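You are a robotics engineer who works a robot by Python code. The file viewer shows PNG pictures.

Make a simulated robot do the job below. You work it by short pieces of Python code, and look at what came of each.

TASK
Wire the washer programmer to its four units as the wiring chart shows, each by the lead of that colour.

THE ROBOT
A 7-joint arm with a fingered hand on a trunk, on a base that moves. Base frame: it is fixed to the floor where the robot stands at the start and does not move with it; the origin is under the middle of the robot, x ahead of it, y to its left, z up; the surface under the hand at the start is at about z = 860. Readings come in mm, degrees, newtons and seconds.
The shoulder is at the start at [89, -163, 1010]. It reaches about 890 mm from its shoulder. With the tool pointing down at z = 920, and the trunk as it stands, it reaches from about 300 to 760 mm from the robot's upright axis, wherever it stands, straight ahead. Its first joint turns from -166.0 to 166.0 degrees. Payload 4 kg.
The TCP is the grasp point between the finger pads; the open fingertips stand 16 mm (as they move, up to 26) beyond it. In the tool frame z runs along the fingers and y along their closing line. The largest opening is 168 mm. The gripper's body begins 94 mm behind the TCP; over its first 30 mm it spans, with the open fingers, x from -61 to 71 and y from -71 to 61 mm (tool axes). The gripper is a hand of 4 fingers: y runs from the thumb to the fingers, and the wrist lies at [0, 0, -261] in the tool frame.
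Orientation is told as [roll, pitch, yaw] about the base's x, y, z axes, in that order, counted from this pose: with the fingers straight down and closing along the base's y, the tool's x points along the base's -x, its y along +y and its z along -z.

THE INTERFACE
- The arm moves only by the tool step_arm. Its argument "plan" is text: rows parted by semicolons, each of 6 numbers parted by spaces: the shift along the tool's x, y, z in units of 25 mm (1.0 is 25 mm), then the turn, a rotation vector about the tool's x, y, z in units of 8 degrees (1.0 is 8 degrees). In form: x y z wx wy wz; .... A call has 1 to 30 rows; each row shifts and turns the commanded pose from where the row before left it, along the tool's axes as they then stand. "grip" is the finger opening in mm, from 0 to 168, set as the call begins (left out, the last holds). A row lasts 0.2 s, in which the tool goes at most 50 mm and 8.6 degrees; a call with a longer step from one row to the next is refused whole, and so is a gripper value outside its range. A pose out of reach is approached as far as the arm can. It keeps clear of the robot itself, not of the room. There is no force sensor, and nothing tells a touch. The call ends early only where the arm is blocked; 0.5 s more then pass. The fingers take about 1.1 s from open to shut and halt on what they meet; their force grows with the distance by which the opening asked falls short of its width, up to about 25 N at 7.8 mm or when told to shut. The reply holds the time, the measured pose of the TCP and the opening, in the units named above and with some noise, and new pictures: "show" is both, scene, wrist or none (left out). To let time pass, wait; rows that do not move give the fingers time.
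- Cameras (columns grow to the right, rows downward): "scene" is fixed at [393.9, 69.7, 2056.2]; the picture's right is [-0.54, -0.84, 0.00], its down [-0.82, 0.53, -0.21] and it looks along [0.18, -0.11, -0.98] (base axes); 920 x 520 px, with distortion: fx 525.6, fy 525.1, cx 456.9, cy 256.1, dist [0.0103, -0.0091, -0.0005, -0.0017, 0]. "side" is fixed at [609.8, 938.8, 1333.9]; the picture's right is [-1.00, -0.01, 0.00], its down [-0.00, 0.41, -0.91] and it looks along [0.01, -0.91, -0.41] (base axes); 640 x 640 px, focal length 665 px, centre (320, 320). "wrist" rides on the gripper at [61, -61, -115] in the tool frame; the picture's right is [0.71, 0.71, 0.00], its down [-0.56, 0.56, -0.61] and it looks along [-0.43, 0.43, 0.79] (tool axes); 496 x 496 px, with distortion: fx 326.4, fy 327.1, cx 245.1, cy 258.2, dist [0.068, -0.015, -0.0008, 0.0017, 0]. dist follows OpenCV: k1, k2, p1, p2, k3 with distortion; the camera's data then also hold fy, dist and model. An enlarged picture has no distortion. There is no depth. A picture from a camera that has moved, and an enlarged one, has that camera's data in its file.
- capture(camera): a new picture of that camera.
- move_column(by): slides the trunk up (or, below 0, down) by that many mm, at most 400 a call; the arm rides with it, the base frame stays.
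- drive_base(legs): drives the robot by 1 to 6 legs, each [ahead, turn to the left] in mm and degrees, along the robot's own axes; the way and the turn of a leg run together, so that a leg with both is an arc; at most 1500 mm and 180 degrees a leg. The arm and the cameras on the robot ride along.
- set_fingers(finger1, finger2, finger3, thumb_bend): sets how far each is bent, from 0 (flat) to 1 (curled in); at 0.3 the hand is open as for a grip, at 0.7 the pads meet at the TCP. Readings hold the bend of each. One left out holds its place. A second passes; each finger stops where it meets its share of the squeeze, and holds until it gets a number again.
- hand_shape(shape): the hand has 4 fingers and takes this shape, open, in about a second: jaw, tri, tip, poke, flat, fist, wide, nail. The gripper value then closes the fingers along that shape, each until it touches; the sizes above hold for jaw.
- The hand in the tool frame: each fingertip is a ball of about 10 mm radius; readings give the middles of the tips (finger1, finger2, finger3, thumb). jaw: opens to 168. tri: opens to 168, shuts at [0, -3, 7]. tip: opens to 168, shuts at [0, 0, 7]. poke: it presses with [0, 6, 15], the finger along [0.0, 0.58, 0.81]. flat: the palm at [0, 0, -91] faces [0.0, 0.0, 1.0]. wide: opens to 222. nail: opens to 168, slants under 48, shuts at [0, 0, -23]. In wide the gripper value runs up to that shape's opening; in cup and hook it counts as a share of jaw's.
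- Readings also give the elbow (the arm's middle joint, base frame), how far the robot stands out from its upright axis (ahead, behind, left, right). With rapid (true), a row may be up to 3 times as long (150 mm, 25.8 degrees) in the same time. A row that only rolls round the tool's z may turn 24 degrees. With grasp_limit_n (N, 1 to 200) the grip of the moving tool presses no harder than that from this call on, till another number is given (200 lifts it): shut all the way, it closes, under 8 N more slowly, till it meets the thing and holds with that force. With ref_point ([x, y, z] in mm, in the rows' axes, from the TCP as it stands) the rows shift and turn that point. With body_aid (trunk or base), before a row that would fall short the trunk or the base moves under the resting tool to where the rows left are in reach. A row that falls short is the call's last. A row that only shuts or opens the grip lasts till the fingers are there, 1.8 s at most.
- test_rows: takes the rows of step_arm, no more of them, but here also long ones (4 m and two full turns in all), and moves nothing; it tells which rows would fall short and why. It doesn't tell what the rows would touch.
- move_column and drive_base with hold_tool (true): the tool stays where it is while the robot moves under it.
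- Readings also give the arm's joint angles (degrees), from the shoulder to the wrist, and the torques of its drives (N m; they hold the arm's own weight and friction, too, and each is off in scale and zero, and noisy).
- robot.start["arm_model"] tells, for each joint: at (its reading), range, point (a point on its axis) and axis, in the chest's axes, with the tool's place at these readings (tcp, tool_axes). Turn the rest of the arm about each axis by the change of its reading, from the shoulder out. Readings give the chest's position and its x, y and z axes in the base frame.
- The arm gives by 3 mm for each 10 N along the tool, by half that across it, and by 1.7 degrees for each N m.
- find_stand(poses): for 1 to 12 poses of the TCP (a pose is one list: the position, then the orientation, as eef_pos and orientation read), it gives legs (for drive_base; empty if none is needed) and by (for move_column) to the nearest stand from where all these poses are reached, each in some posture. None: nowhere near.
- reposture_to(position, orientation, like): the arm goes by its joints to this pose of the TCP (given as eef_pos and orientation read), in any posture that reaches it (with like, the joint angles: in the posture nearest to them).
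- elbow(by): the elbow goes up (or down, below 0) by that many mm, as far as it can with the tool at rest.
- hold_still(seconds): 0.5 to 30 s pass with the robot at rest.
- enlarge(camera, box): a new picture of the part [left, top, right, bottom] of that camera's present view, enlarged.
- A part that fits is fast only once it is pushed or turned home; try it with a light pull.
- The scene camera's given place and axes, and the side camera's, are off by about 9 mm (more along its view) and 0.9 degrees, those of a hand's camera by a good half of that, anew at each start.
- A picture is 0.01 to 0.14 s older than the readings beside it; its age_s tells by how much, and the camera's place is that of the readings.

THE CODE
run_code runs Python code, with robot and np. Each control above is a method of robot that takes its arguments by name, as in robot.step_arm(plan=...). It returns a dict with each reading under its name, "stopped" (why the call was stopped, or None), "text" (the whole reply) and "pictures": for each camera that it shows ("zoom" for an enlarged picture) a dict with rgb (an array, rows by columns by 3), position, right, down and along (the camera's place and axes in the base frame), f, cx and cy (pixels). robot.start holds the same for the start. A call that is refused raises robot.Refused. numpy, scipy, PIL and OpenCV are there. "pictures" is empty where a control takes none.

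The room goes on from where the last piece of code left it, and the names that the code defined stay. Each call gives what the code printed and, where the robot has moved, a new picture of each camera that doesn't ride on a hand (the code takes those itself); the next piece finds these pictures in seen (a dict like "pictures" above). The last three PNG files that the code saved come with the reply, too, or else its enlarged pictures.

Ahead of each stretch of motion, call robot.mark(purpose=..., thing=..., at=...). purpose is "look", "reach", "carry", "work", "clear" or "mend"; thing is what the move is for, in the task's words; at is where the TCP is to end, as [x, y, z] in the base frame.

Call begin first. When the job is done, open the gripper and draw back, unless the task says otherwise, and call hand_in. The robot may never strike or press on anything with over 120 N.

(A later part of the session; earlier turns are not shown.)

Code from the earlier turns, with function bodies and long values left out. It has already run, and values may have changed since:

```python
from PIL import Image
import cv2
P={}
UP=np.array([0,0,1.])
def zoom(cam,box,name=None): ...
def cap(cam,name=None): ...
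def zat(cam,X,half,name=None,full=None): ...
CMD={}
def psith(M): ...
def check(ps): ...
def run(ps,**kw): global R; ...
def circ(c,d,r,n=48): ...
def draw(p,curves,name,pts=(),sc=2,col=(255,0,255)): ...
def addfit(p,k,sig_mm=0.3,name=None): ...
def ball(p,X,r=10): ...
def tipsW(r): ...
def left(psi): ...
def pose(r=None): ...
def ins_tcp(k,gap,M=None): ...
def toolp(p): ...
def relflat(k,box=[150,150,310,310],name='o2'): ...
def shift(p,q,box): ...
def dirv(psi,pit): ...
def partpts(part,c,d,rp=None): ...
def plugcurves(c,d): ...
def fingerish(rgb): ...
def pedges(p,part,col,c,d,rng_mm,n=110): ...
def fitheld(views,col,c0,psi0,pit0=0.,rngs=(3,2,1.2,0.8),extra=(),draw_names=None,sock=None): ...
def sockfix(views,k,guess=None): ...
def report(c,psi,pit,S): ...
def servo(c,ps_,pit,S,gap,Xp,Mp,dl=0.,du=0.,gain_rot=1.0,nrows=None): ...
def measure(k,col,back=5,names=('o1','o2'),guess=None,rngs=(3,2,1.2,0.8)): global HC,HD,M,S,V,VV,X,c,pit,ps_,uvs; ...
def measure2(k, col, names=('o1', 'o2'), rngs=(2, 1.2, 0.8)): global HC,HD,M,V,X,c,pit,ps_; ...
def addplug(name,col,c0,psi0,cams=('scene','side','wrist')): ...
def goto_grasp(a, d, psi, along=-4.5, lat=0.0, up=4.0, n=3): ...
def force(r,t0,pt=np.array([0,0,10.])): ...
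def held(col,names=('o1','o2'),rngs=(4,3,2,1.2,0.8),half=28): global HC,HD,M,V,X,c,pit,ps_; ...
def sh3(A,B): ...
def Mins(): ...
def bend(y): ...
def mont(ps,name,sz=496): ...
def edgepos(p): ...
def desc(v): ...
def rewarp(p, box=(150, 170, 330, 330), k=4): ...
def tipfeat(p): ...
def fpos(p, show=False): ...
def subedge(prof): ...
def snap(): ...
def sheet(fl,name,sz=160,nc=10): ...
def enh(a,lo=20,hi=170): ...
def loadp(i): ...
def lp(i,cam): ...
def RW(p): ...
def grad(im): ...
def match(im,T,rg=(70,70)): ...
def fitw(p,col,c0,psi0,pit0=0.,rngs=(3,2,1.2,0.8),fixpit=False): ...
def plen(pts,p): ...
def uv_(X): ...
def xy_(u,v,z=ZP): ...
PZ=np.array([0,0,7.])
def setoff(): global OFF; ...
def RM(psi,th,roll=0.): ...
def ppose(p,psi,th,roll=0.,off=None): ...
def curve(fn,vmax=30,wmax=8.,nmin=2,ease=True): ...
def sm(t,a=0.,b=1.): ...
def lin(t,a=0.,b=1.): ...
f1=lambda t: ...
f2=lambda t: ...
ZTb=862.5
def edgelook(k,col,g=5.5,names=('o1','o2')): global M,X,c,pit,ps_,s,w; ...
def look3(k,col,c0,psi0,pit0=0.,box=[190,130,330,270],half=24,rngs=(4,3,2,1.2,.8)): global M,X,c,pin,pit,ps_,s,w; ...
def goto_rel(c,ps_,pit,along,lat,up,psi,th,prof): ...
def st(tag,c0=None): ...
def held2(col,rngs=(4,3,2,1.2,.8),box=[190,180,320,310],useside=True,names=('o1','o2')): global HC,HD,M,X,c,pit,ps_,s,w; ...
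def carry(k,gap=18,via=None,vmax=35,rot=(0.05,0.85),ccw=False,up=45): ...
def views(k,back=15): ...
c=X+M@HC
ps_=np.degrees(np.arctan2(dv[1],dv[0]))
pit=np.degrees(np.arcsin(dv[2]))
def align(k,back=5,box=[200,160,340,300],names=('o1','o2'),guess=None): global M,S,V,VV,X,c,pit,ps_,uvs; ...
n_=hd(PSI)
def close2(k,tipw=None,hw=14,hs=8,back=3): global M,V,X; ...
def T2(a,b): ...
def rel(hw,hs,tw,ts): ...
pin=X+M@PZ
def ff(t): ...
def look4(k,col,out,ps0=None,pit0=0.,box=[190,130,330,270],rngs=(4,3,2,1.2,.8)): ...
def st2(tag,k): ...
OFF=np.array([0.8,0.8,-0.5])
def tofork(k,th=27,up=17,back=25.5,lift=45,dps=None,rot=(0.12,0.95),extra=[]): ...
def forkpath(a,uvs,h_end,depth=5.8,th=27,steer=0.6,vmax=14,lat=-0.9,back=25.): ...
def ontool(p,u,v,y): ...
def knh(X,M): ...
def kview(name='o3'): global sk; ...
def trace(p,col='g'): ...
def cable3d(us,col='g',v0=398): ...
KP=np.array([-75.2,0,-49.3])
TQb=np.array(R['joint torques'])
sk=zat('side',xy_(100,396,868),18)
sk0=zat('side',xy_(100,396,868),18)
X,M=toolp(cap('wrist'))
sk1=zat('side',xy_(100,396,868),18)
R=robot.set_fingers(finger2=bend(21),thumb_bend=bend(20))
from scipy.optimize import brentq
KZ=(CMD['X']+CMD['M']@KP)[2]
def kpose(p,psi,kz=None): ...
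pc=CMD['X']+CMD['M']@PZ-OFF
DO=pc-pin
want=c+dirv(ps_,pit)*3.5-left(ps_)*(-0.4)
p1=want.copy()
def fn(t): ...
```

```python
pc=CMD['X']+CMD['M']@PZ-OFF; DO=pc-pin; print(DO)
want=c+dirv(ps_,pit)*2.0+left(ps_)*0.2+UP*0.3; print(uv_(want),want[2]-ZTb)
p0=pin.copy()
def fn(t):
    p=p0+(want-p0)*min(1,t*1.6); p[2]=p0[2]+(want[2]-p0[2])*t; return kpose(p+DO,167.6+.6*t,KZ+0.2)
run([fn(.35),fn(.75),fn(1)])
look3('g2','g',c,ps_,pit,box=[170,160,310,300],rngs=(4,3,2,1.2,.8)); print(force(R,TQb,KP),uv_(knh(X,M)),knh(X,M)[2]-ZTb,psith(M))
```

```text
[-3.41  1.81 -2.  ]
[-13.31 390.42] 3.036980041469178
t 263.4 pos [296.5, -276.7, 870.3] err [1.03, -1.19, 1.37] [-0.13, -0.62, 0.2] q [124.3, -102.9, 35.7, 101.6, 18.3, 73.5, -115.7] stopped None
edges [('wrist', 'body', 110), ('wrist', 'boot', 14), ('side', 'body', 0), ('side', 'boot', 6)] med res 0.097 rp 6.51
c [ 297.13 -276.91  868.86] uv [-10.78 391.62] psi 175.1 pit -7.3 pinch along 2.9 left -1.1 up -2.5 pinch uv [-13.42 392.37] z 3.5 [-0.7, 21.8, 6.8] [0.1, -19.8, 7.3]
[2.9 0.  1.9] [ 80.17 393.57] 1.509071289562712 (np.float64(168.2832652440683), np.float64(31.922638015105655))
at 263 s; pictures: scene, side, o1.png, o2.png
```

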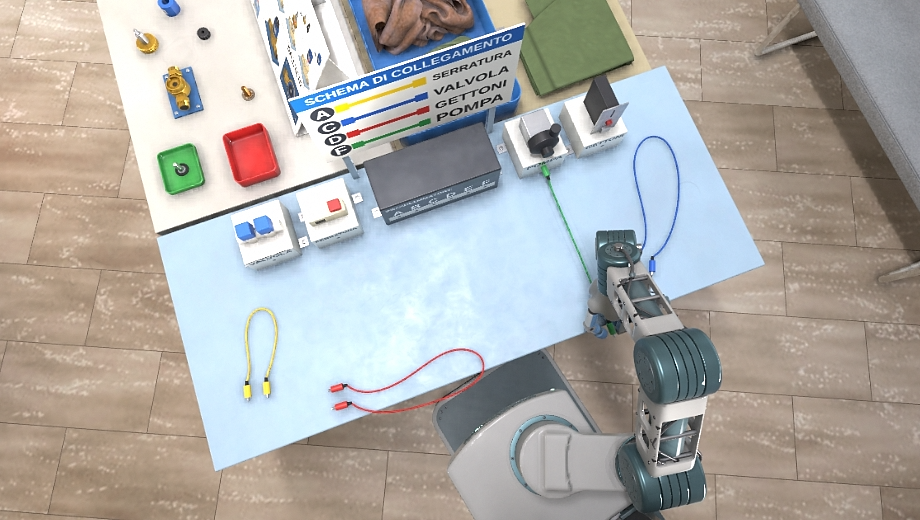

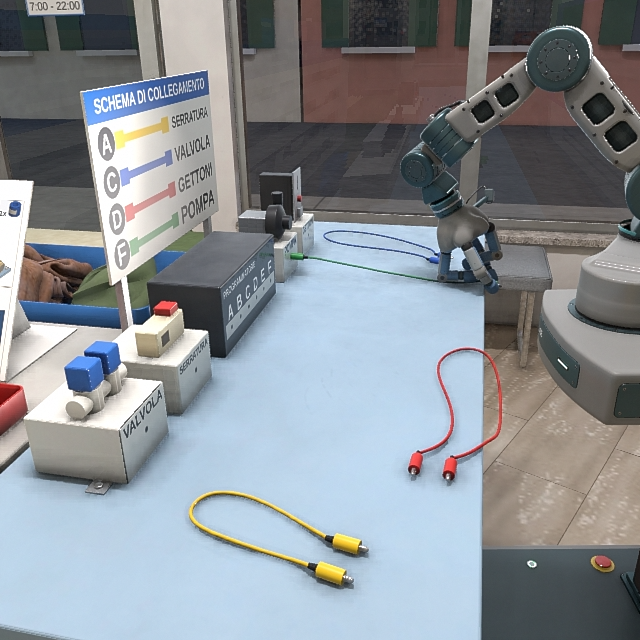

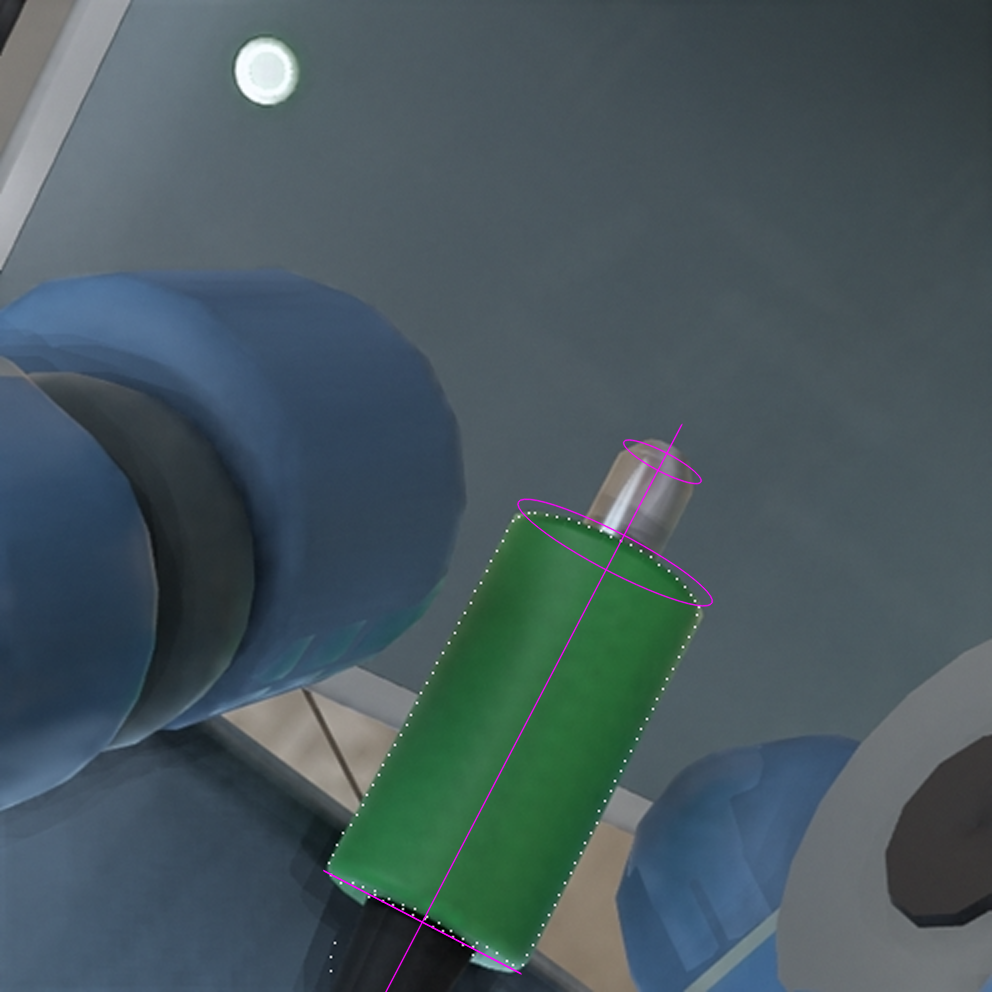

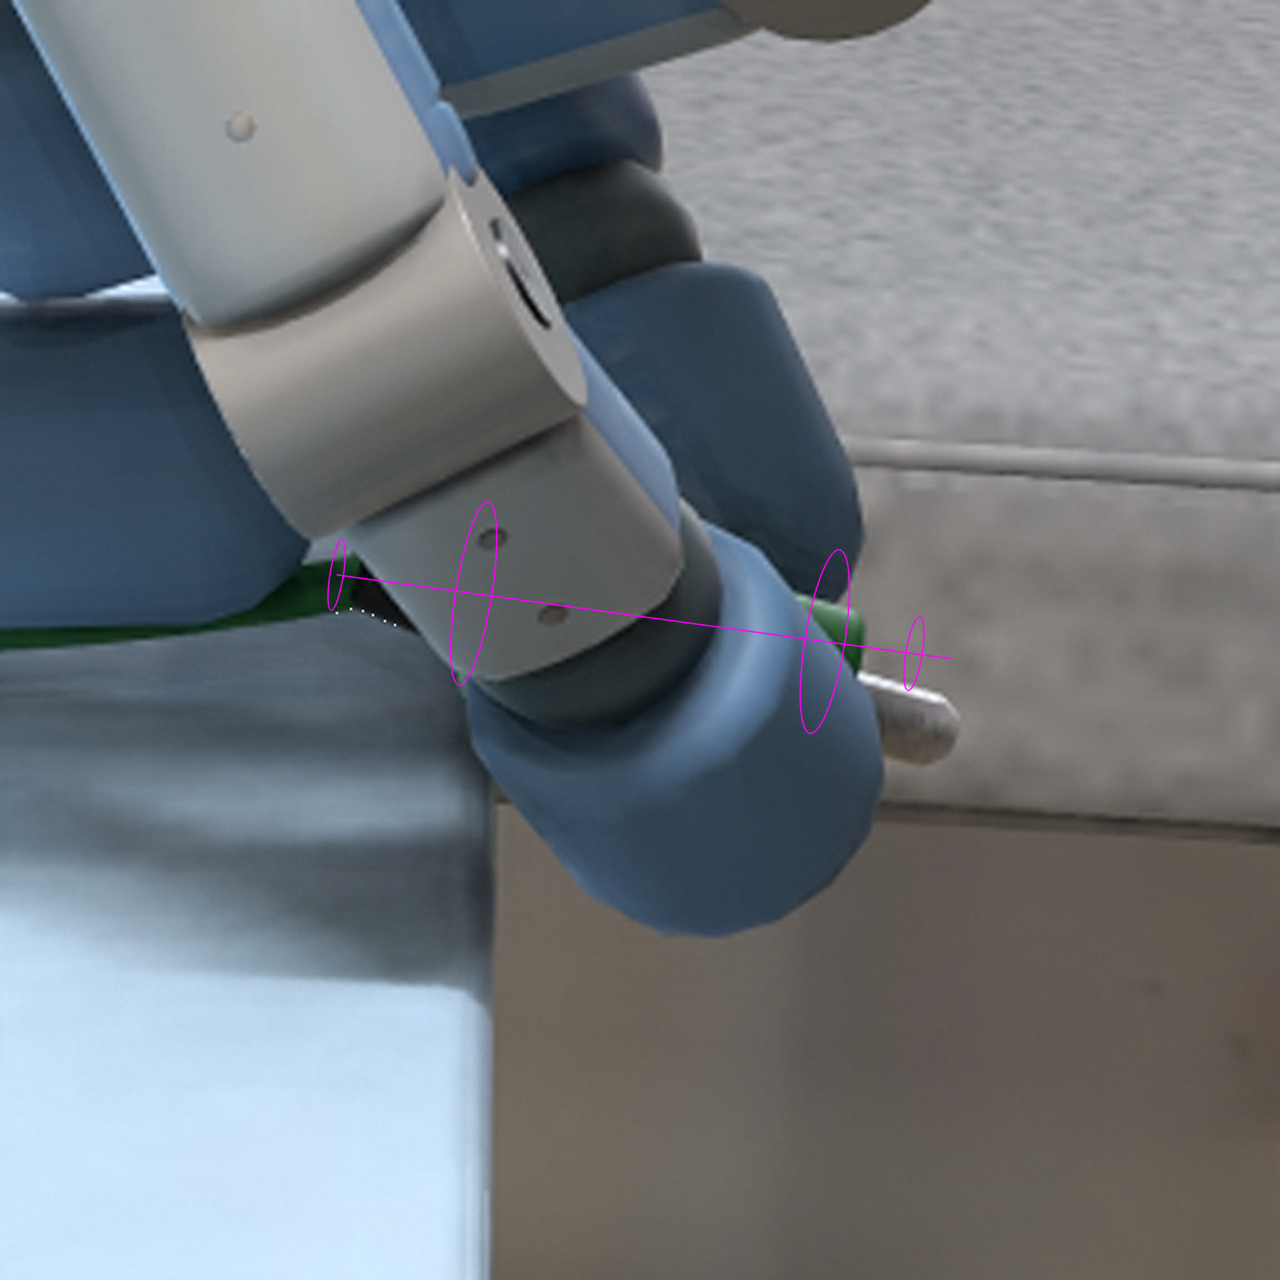

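```python
c=np.array([296.35,-277.62,865.75]); ps_,pit=171.6,-14.8
seq=[];seqs=[]; BX=[170,160,310,300]
st('open',c)
R=robot.set_fingers(finger2=0.71,thumb_bend=0.71); st('c1',c)
t2,t4=R['fingertips'][1][1],R['fingertips'][3][1]; print('spread',t2-t4)
if t2-t4>29:
    X0=CMD['X'].copy(); M0=CMD['M']
    robot.mark(purpose='carry',thing='green lead, second plug',at=(X0+UP*22+n_*8).round().tolist())
    run([(X0+UP*5+n_*2.5,M0),(X0+UP*14+n_*5,M0),(X0+UP*22+n_*8,M0)]); st('lift',c+UP*20)
mont(seq[-3:],'w'); mont(seqs[-3:],'s')
```

```text
open 263.4 cmdz 868.9 toolz 871.93 [-0.7, 21.8, 6.8] [0.1, -19.8, 7.3] [1.0, 0.64, 0.71, 0.65]
c1 264.7 cmdz 868.9 toolz 872.03 [-0.4, 22.1, 9.8] [-0.3, -4.3, 5.1] [1.0, 0.63, 0.71, 0.71]
spread 26.400000000000002
at 266 s; pictures: scene, side, w.png, s.png
```

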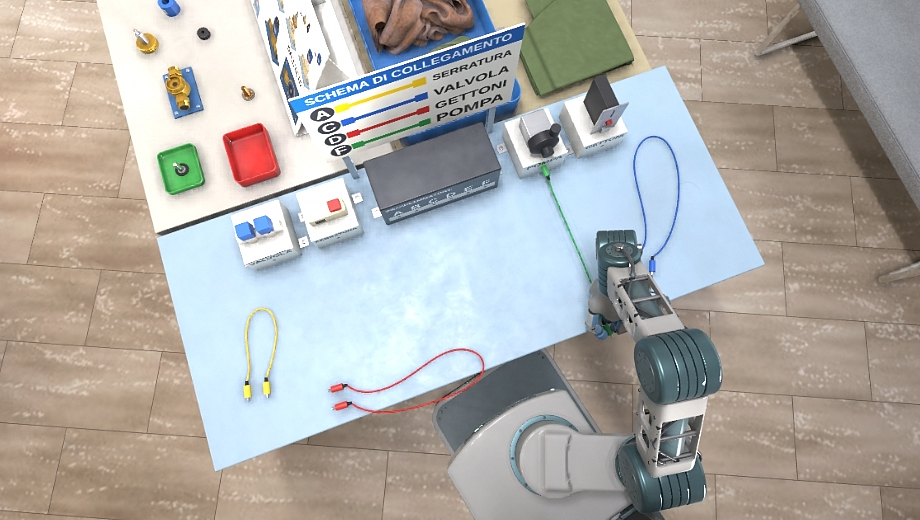

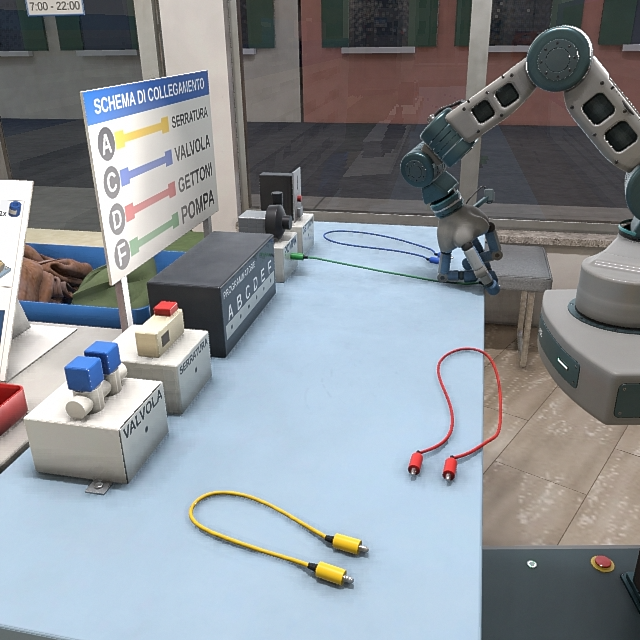

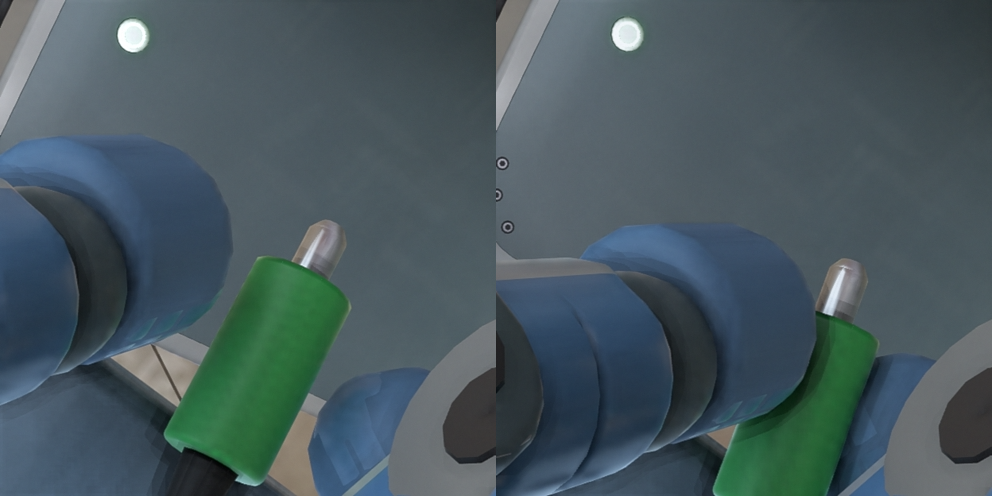

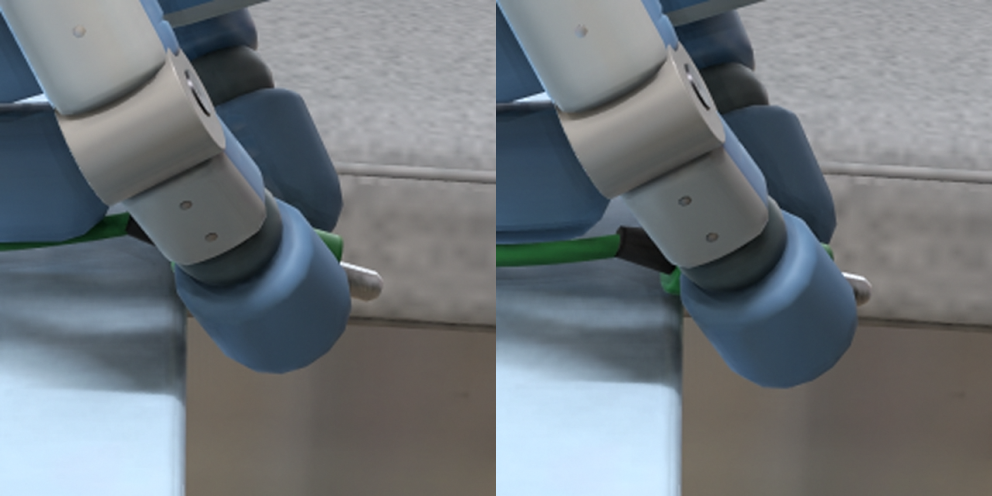

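```python
X,M=toolp(cap('wrist'))
c0=xy_(-10,400,ZTb+4.5); HC=M.T@(c0-X); HD=M.T@dirv(178,-12)
held2('g',rngs=(6,4,3,2,1.2,.8),box=[190,170,330,310],useside=False)
s=zat('side',c,24); draw(s,plugcurves(c,dirv(ps_,pit)),'o2')
sS=zat('scene',c,22); draw(sS,plugcurves(c,dirv(ps_,pit)),'o3',sc=1)
print(uv_(c),c[2]-ZTb)
```

```text
edges [('wrist', 'body', 75), ('wrist', 'boot', 10)] med res 0.06 rp 6.69
HC [-3.17  8.78  3.56] HD [ 0.71 -0.2   0.68] grip behind centre -4.6 depth -0.7 lat -1.2 yaw rel 11.5 tilt rel 43.9 c [ 300.64 -267.88  867.25] psi 180.0 pit -11.7
[ -9.3  401.19] 4.750429930827522
at 274 s; pictures: o1.png, o2.png, o3.png
```

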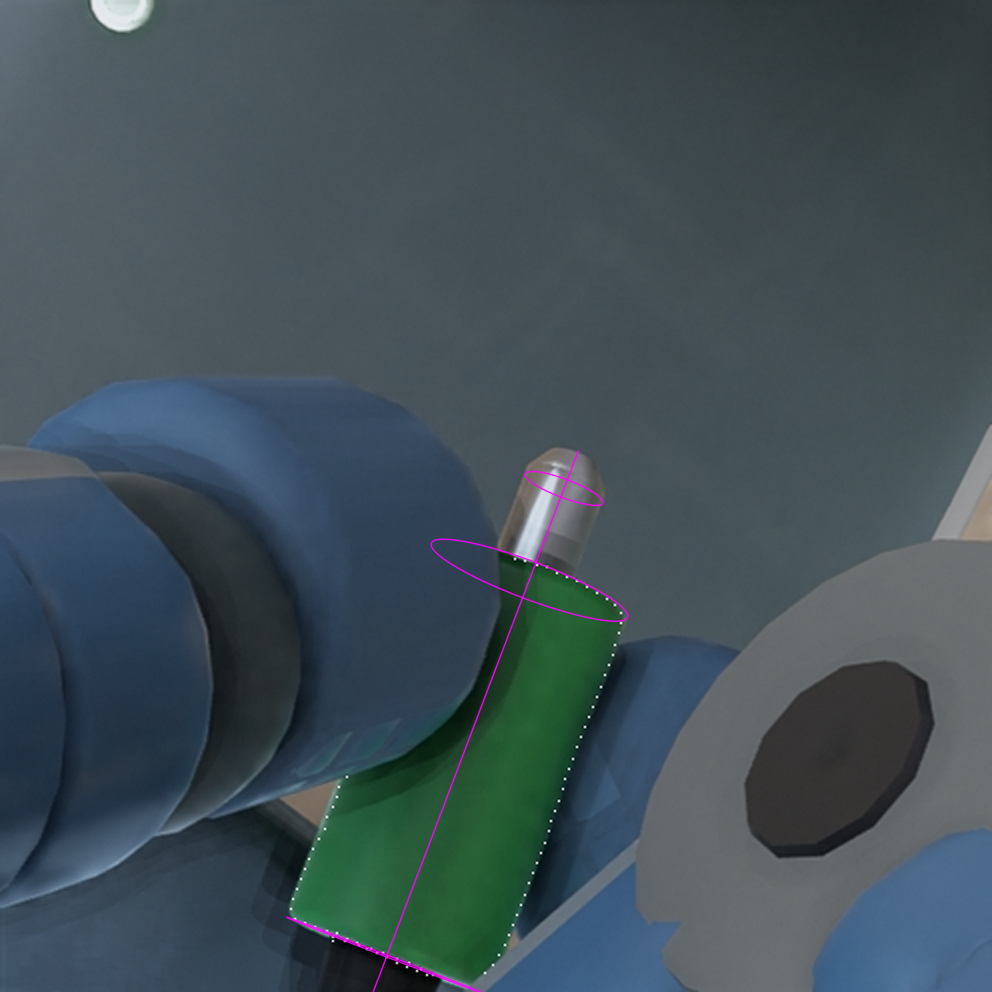

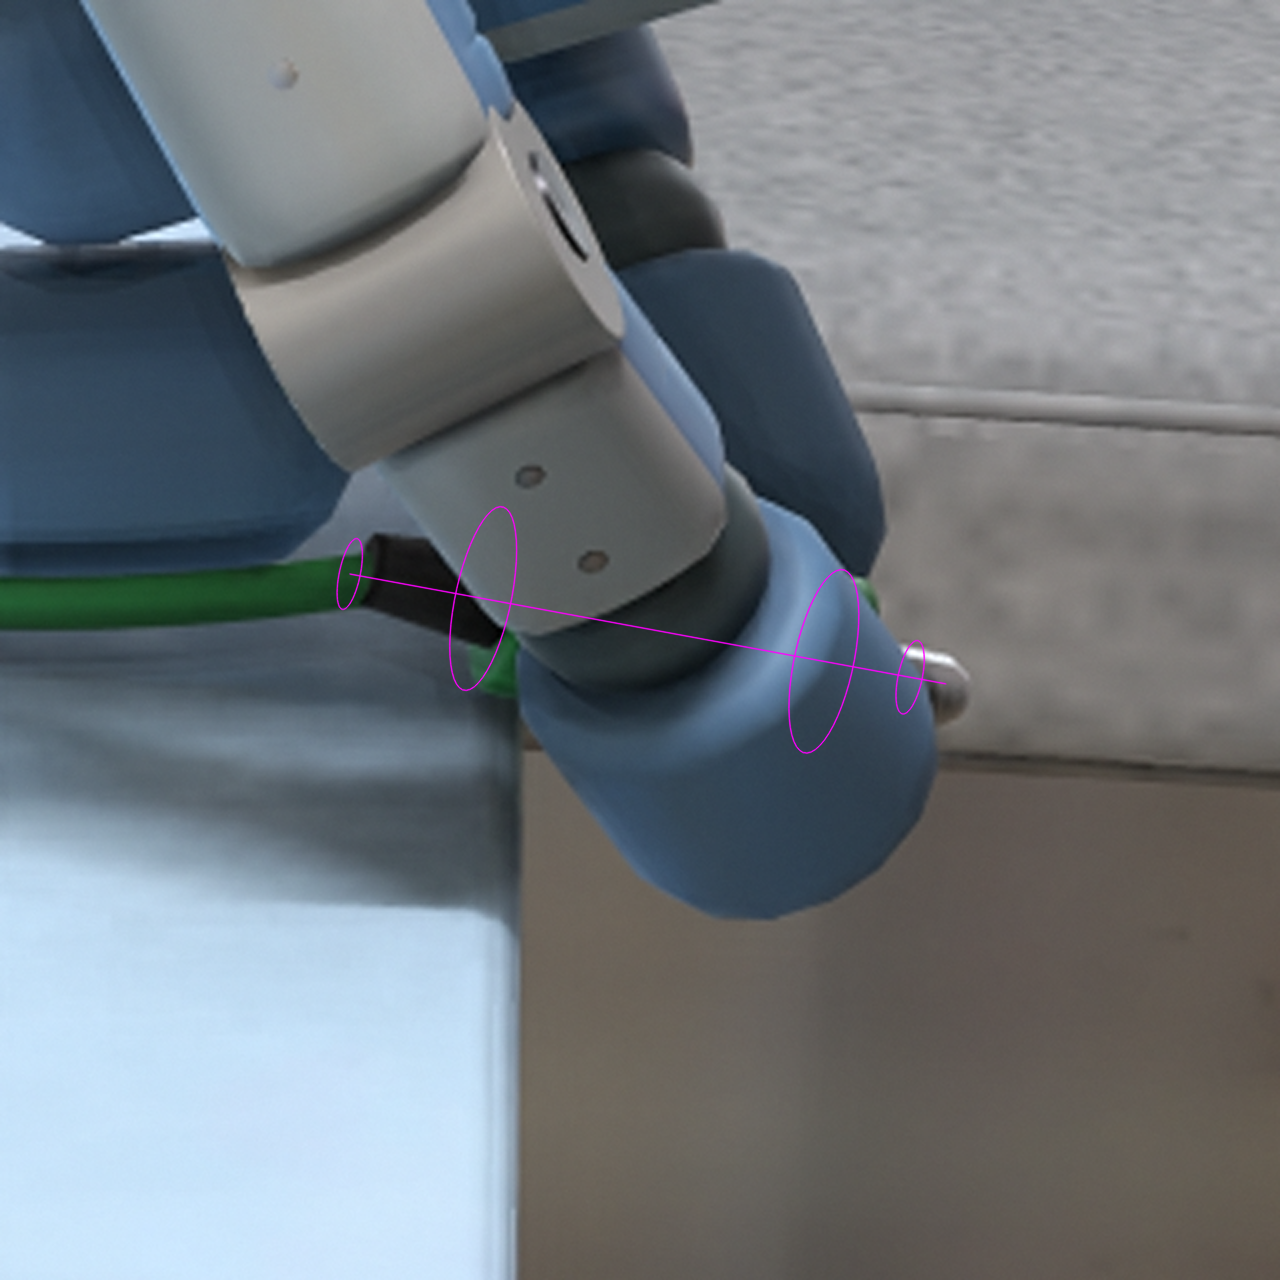

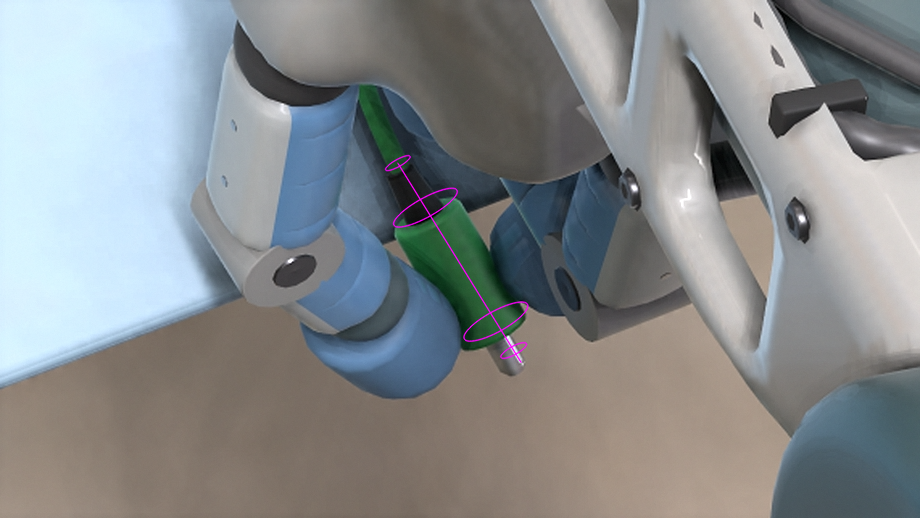

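```python
X0=CMD['X'].copy(); M0=CMD['M']; BX=[190,170,330,310]; seq=[];seqs=[]
st('held',c)
robot.mark(purpose='carry',thing='green lead, second plug',at=(X0+UP*26+n_*14).round().tolist())
run([(X0+UP*5+n_*3,M0),(X0+UP*15+n_*8,M0),(X0+UP*26+n_*14,M0)]); st('lift',c+UP*22+n_*10)
mont(seq[-3:],'w')
held2('g',rngs=(5,4,3,2,1.2,.8),box=[190,170,330,310],useside=False,names=('o1',))
sS=zat('scene',c,22); draw(sS,plugcurves(c,dirv(ps_,pit)),'o3',sc=1)
```

```text
held 264.7 cmdz 868.9 toolz 870.90 [-0.4, 22.1, 9.8] [-0.3, -4.3, 5.1] [1.0, 0.63, 0.71, 0.71]
t 278.9 pos [305.7, -279.8, 894.4] err [-3.44, -1.28, -0.53] [0.18, 0.03, -0.11] q [120.5, -100.2, 33.2, 100.5, 21.6, 77.8, -118.3] stopped None
lift 278.9 cmdz 894.9 toolz 895.93 [-0.2, 22.6, 11.2] [0.8, -4.6, 4.9] [1.0, 0.63, 0.72, 0.73]
edges [('wrist', 'body', 76), ('wrist', 'boot', 13)] med res 0.033 rp 6.59
HC [-3.31  8.78  3.63] HD [ 0.72 -0.17  0.68] grip behind centre -5.5 depth -0.5 lat -1.3 yaw rel 9.9 tilt rel 43.3 c [ 310.71 -271.45  891.1 ] psi 178.2 pit -10.5
at 279 s; pictures: scene, side, w.png, o1.png, o3.png
```

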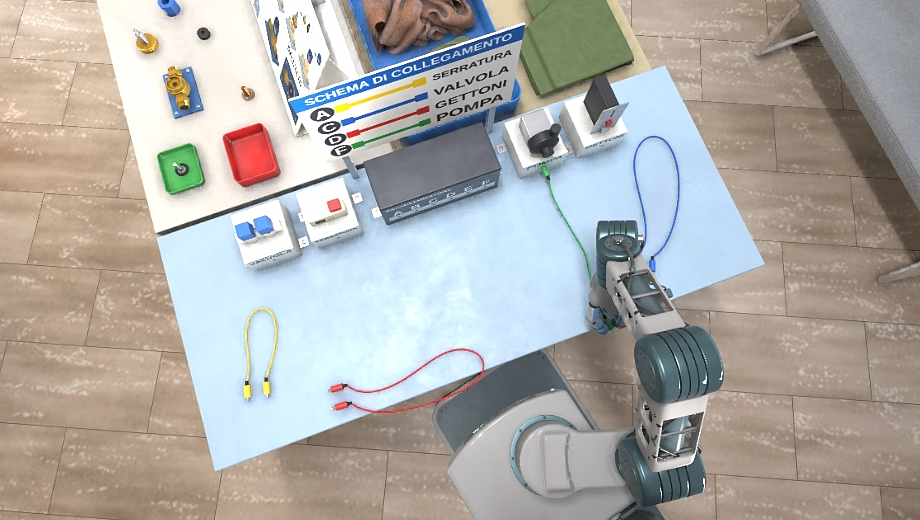

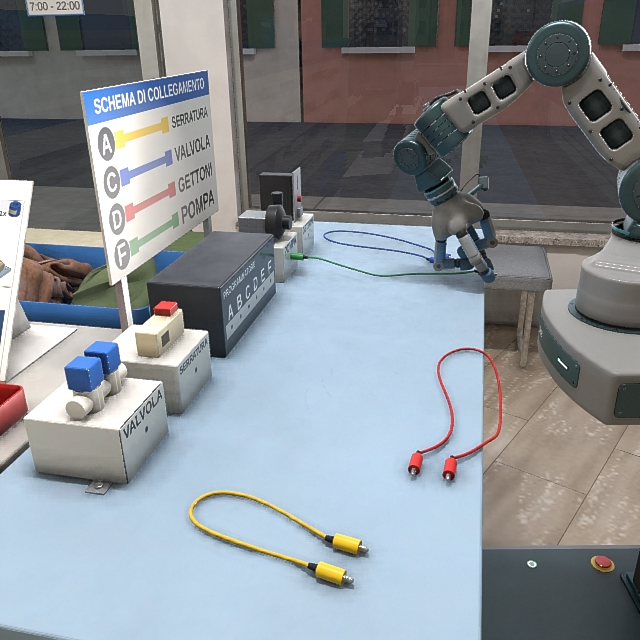

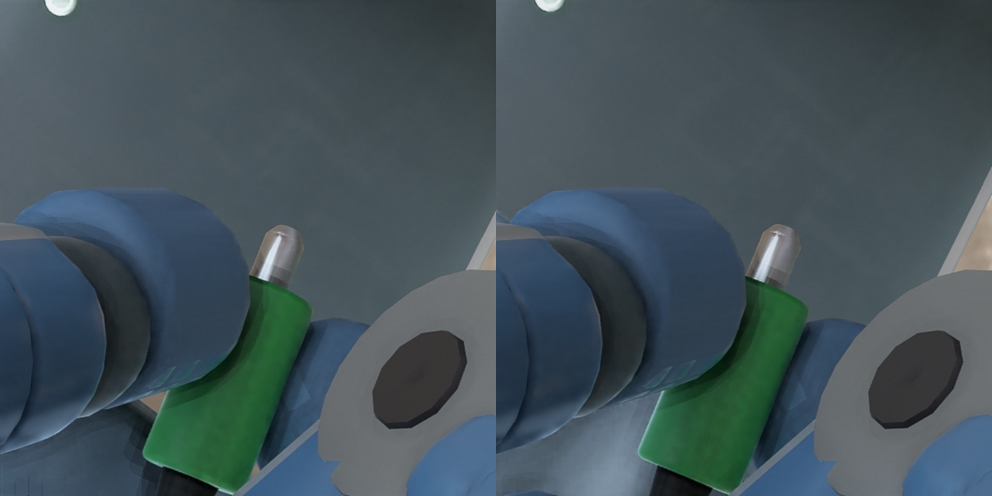

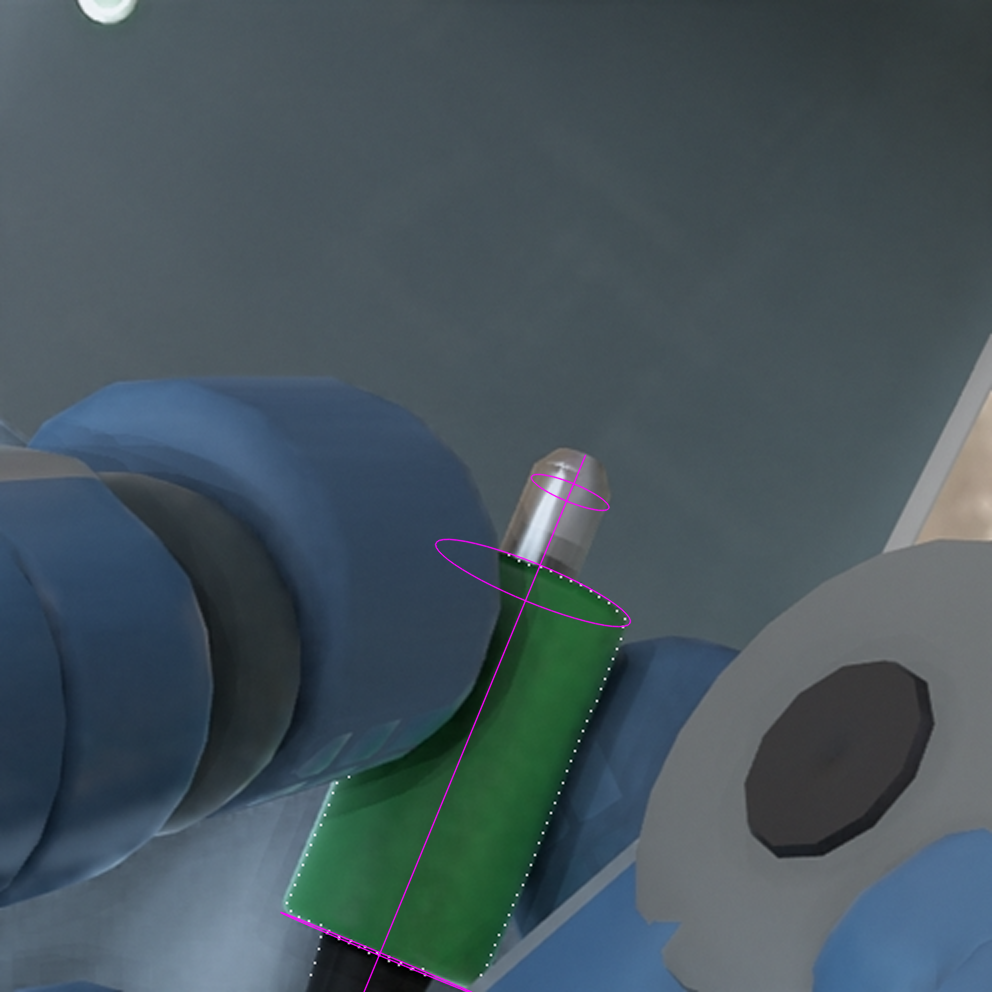

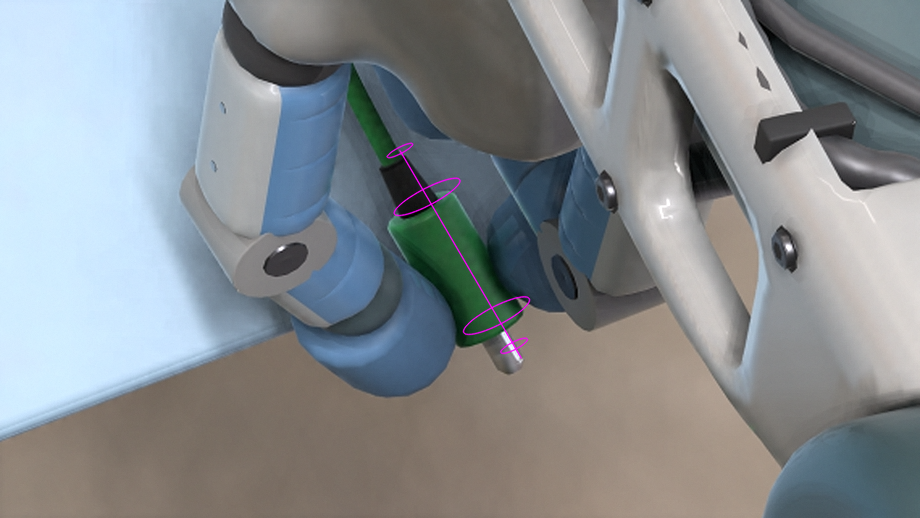

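```python
setoff(); print(OFF)
OFF=np.array([0.8,0.8,-0.5])
Mi=Mins(); print(psith(Mi),Mi@HD,Mi[:,1])
ps=carry('F',gap=18,rot=(0.1,0.85),up=35); print(len(ps),check(ps))
for X_,M_ in ps[::3]+ps[-1:]:
    b=X_+M_@(HC-HD*22.8); print(uv_(X_).round(),round(X_[2]),np.round(psith(M_)),'chord',round(np.linalg.norm(b-(P['POM']-n_*35.6))),'kn',round(knh(X_,M_)[2]-ZTb))
```

```text
[ 1.07  1.34 -1.  ]
(np.float64(-22.366700208503417), np.float64(42.96815086888801)) [ 0.98 -0.21 -0.  ] [-0.38 -0.92 -0.03]
27 every row is in reach
fingertips at the last pose, as now bent (base frame): [[632.0, -176.0, 929.0], [680.0, -220.0, 897.0], [652.0, -184.0, 910.0], [686.0, -192.0, 903.0]]
[ 15. 400.] 902 [168.  33.] chord 314 kn 30
[ 45. 417.] 910 [146.  34.] chord 281 kn 37
[ 76. 435.] 915 [122.  35.] chord 252 kn 40
[111. 455.] 918 [98. 36.] chord 224 kn 41
[149. 476.] 919 [74. 38.] chord 199 kn 40
[188. 497.] 919 [50. 39.] chord 178 kn 38
[227. 516.] 918 [26. 40.] chord 162 kn 35
[265. 533.] 916 [ 2. 42.] chord 155 kn 30
[301. 546.] 913 [-22.  43.] chord 155 kn 25
[349. 555.] 907 [-22.  43.] chord 147 kn 19
at 279 s; pictures: scene, side
```

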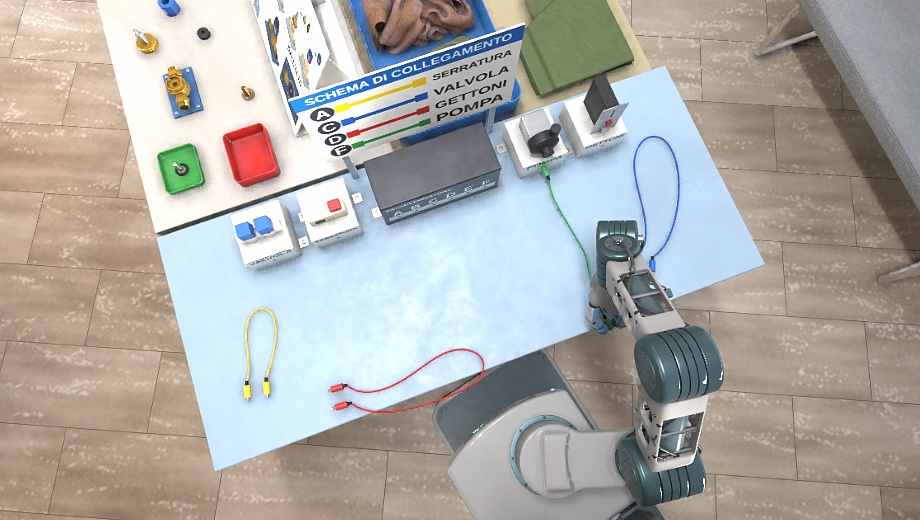

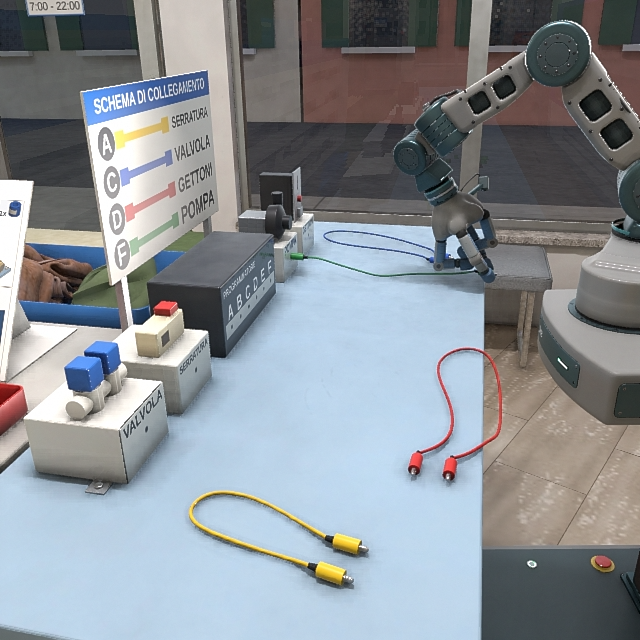

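```python
robot.mark(purpose='carry',thing='green lead, second plug to socket F',at=ps[-1][0].round().tolist())
run(ps); print(R['fingertips'])
HC0,HD0=HC.copy(),HD.copy()
held2('g',rngs=(4,3,2,1.2,.8),box=[190,170,330,310],useside=False,names=('o2',))
close2('F',hw=24,hs=14,back=14)
```

```text
t 284.9 pos [680.8, -196.7, 906.1] err [-2.69, -1.35, -0.64] [-0.02, 0.25, 0.07] q [68.8, -77.5, 18.6, 130.3, 19.4, -7.4, 117.6] stopped None
[[-24.2, 0.0, -52.8], [-0.2, 22.6, 11.2], [-21.7, 0.6, -25.1], [0.8, -4.6, 4.9]]
edges [('wrist', 'body', 75), ('wrist', 'boot', 12)] med res 0.042 rp 6.57
HC [-3.75  8.86  4.02] HD [ 0.73 -0.18  0.67] grip behind centre -5.6 depth -0.0 lat -1.2 yaw rel 10.1 tilt rel 42.6 c [ 678.08 -205.23  901.22] psi -12.3 pit 0.4
at 285 s; pictures: scene, side, o2.png, o1.png
```

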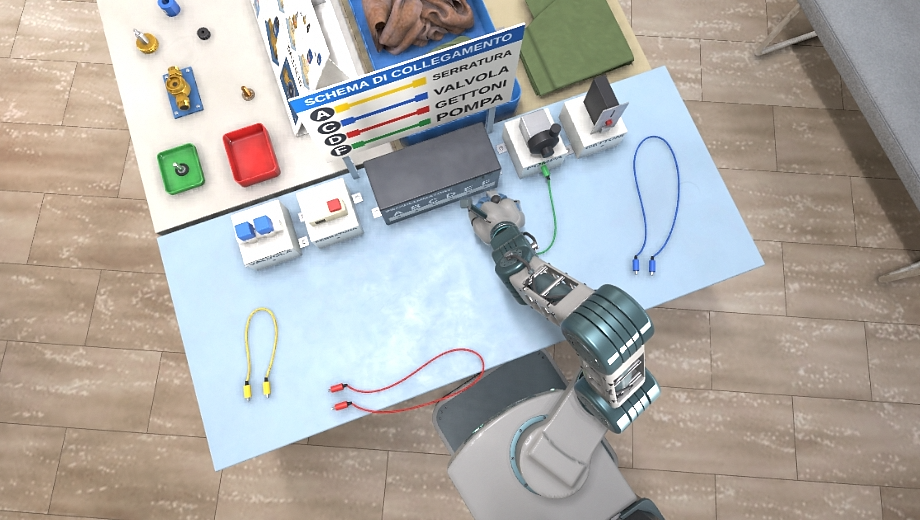

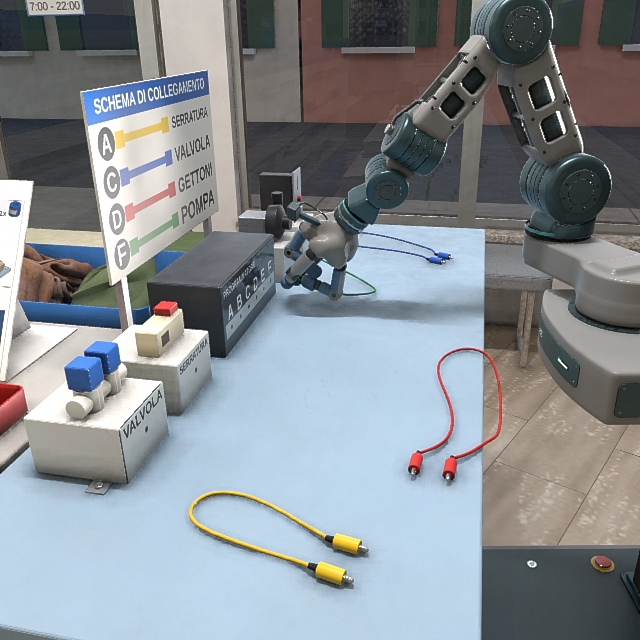

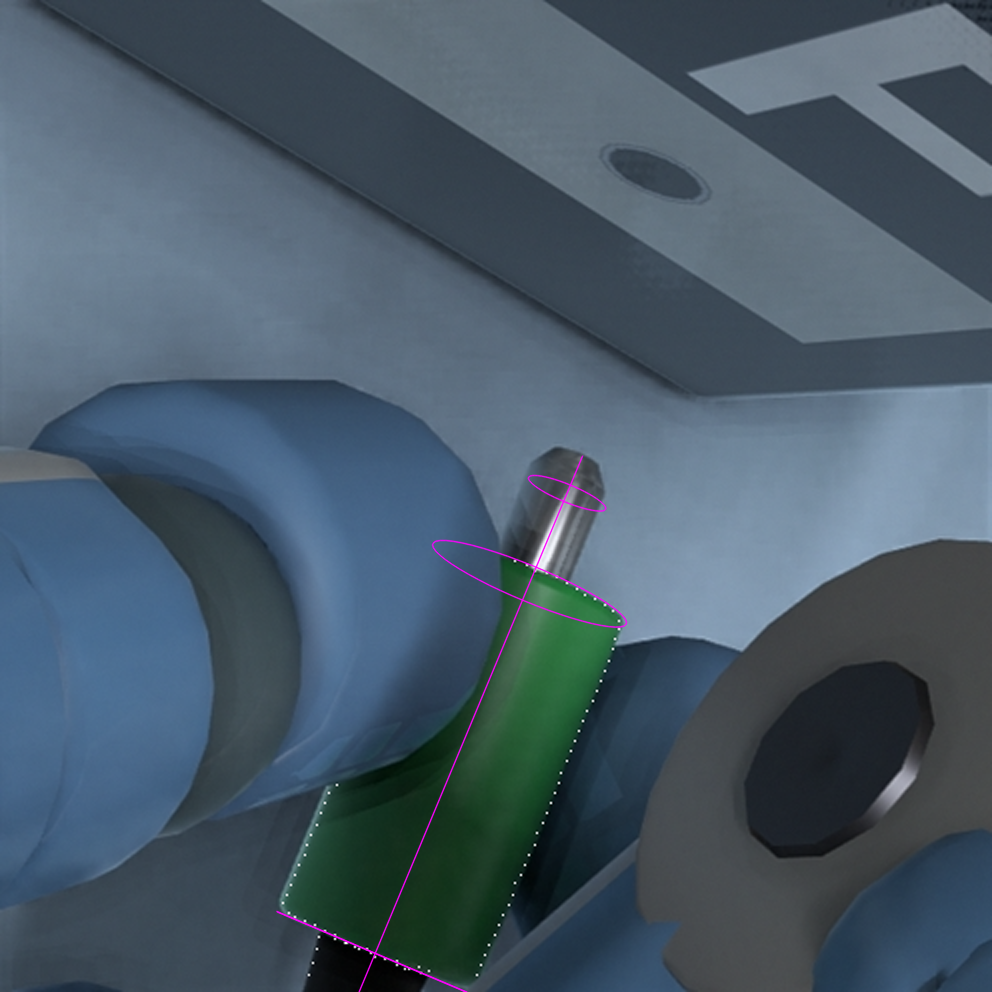

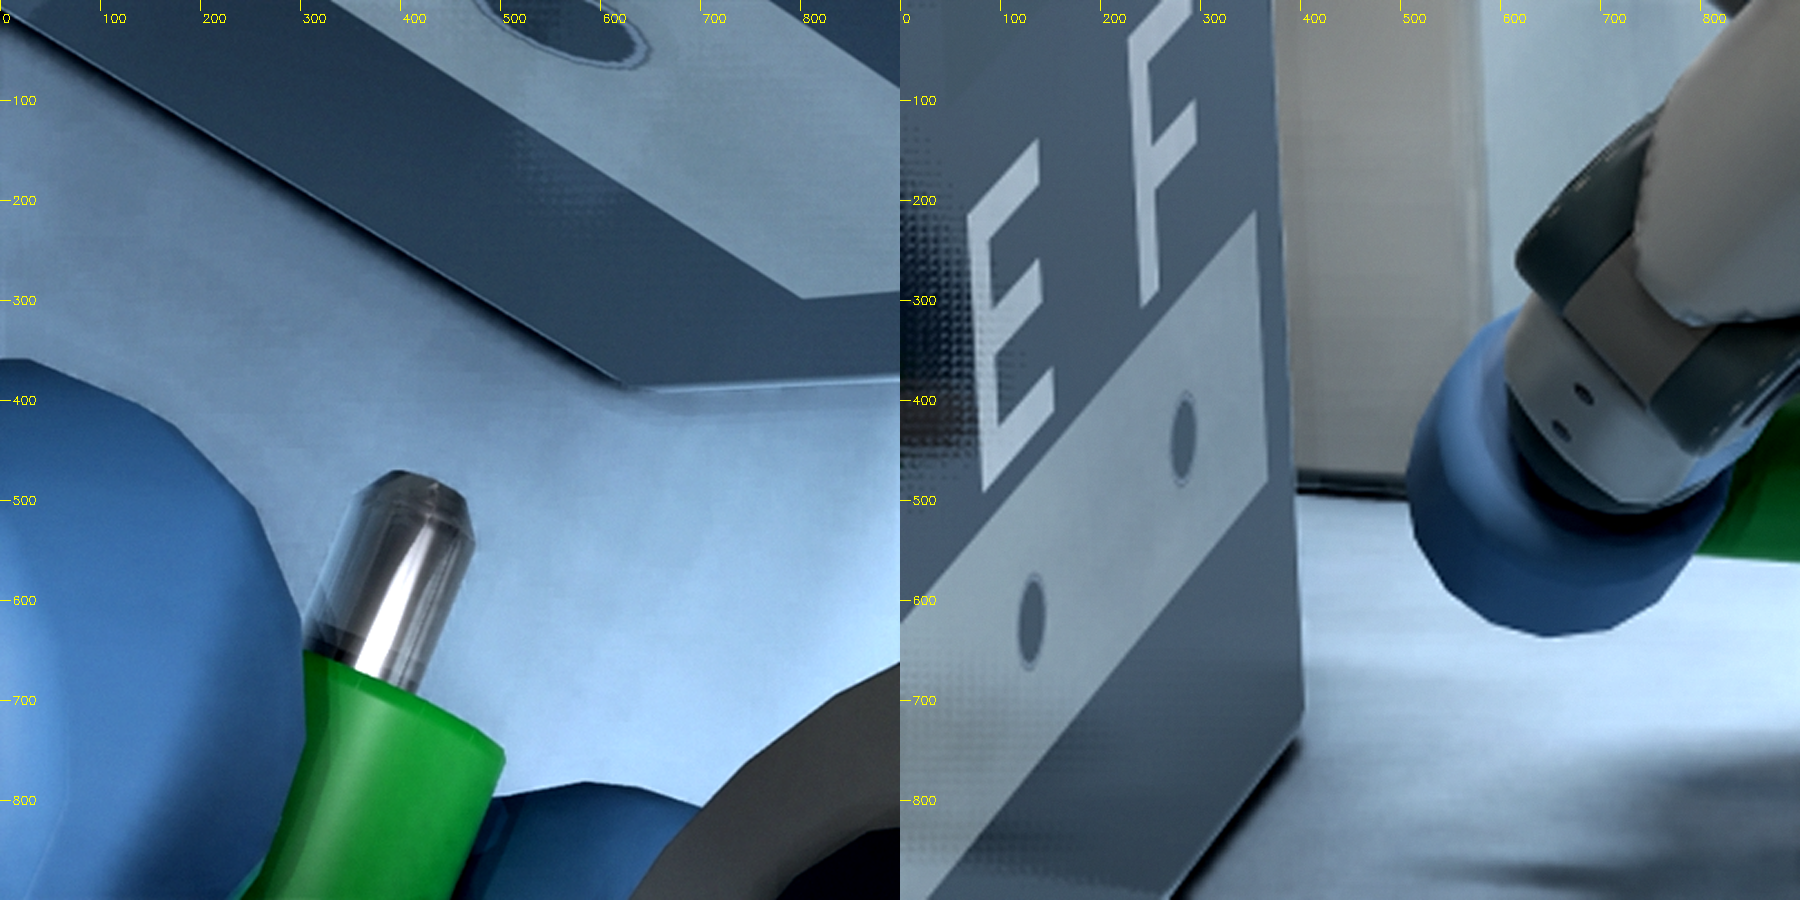

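```python
X,M=toolp(cap('wrist'))
s2=zat('side',X+M@np.array([-20,0,-30.]),45)
def disc(ct,r=10):
    a=np.linspace(0,2*np.pi,40); return np.array([X+M@(np.array(ct)+r*np.array([np.cos(t),0,np.sin(t)])) for t in a])
draw(s2,[disc([-75.2,-9,-49.3]),disc([-75.2,-9,-49.3],4.3),disc([35.1,-9,-41.1]),disc([35.1,-9,-41.1],4.3)]+plugcurves(X+M@HC,M@HD),'o2')
sS=zat('scene',X+M@HC,22); draw(sS,plugcurves(X+M@HC,M@HD)+[circ(P['F'],n_,3.2)],'o3',sc=1)
V=[zoom('wrist',[240,170,310,270]),zat('side',P['F']-n_*10,12)]
print(V[0]['rgb'].shape)
V[0]=zoom('wrist',[230,170,330,270])
def two(V):
    ims=[]
    for p in V:
        a=p['rgb'].astype(float); l,h=np.percentile(a,[1,99]); a=np.clip((a-l)/(h-l)*255,0,255).astype('uint8'); a=cv2.resize(a,(900,900),interpolation=cv2.INTER_CUBIC); ims.append(a)
    im=np.ascontiguousarray(np.hstack(ims))
    for x in range(0,1800,100): cv2.line(im,(x,0),(x,10),(255,255,0),1); cv2.putText(im,str(x%900),(x+2,22),0,.4,(255,255,0))
    for y in range(100,900,100):
        for x in(0,900): cv2.line(im,(x,y),(x+10,y),(255,255,0),1); cv2.putText(im,str(y),(x+12,y+4),0,.4,(255,255,0))
    Image.fromarray(im).save('o1.png')
two(V)
```

```text
(496, 496, 3)
at 285 s; pictures: o2.png, o3.png, o1.png
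```

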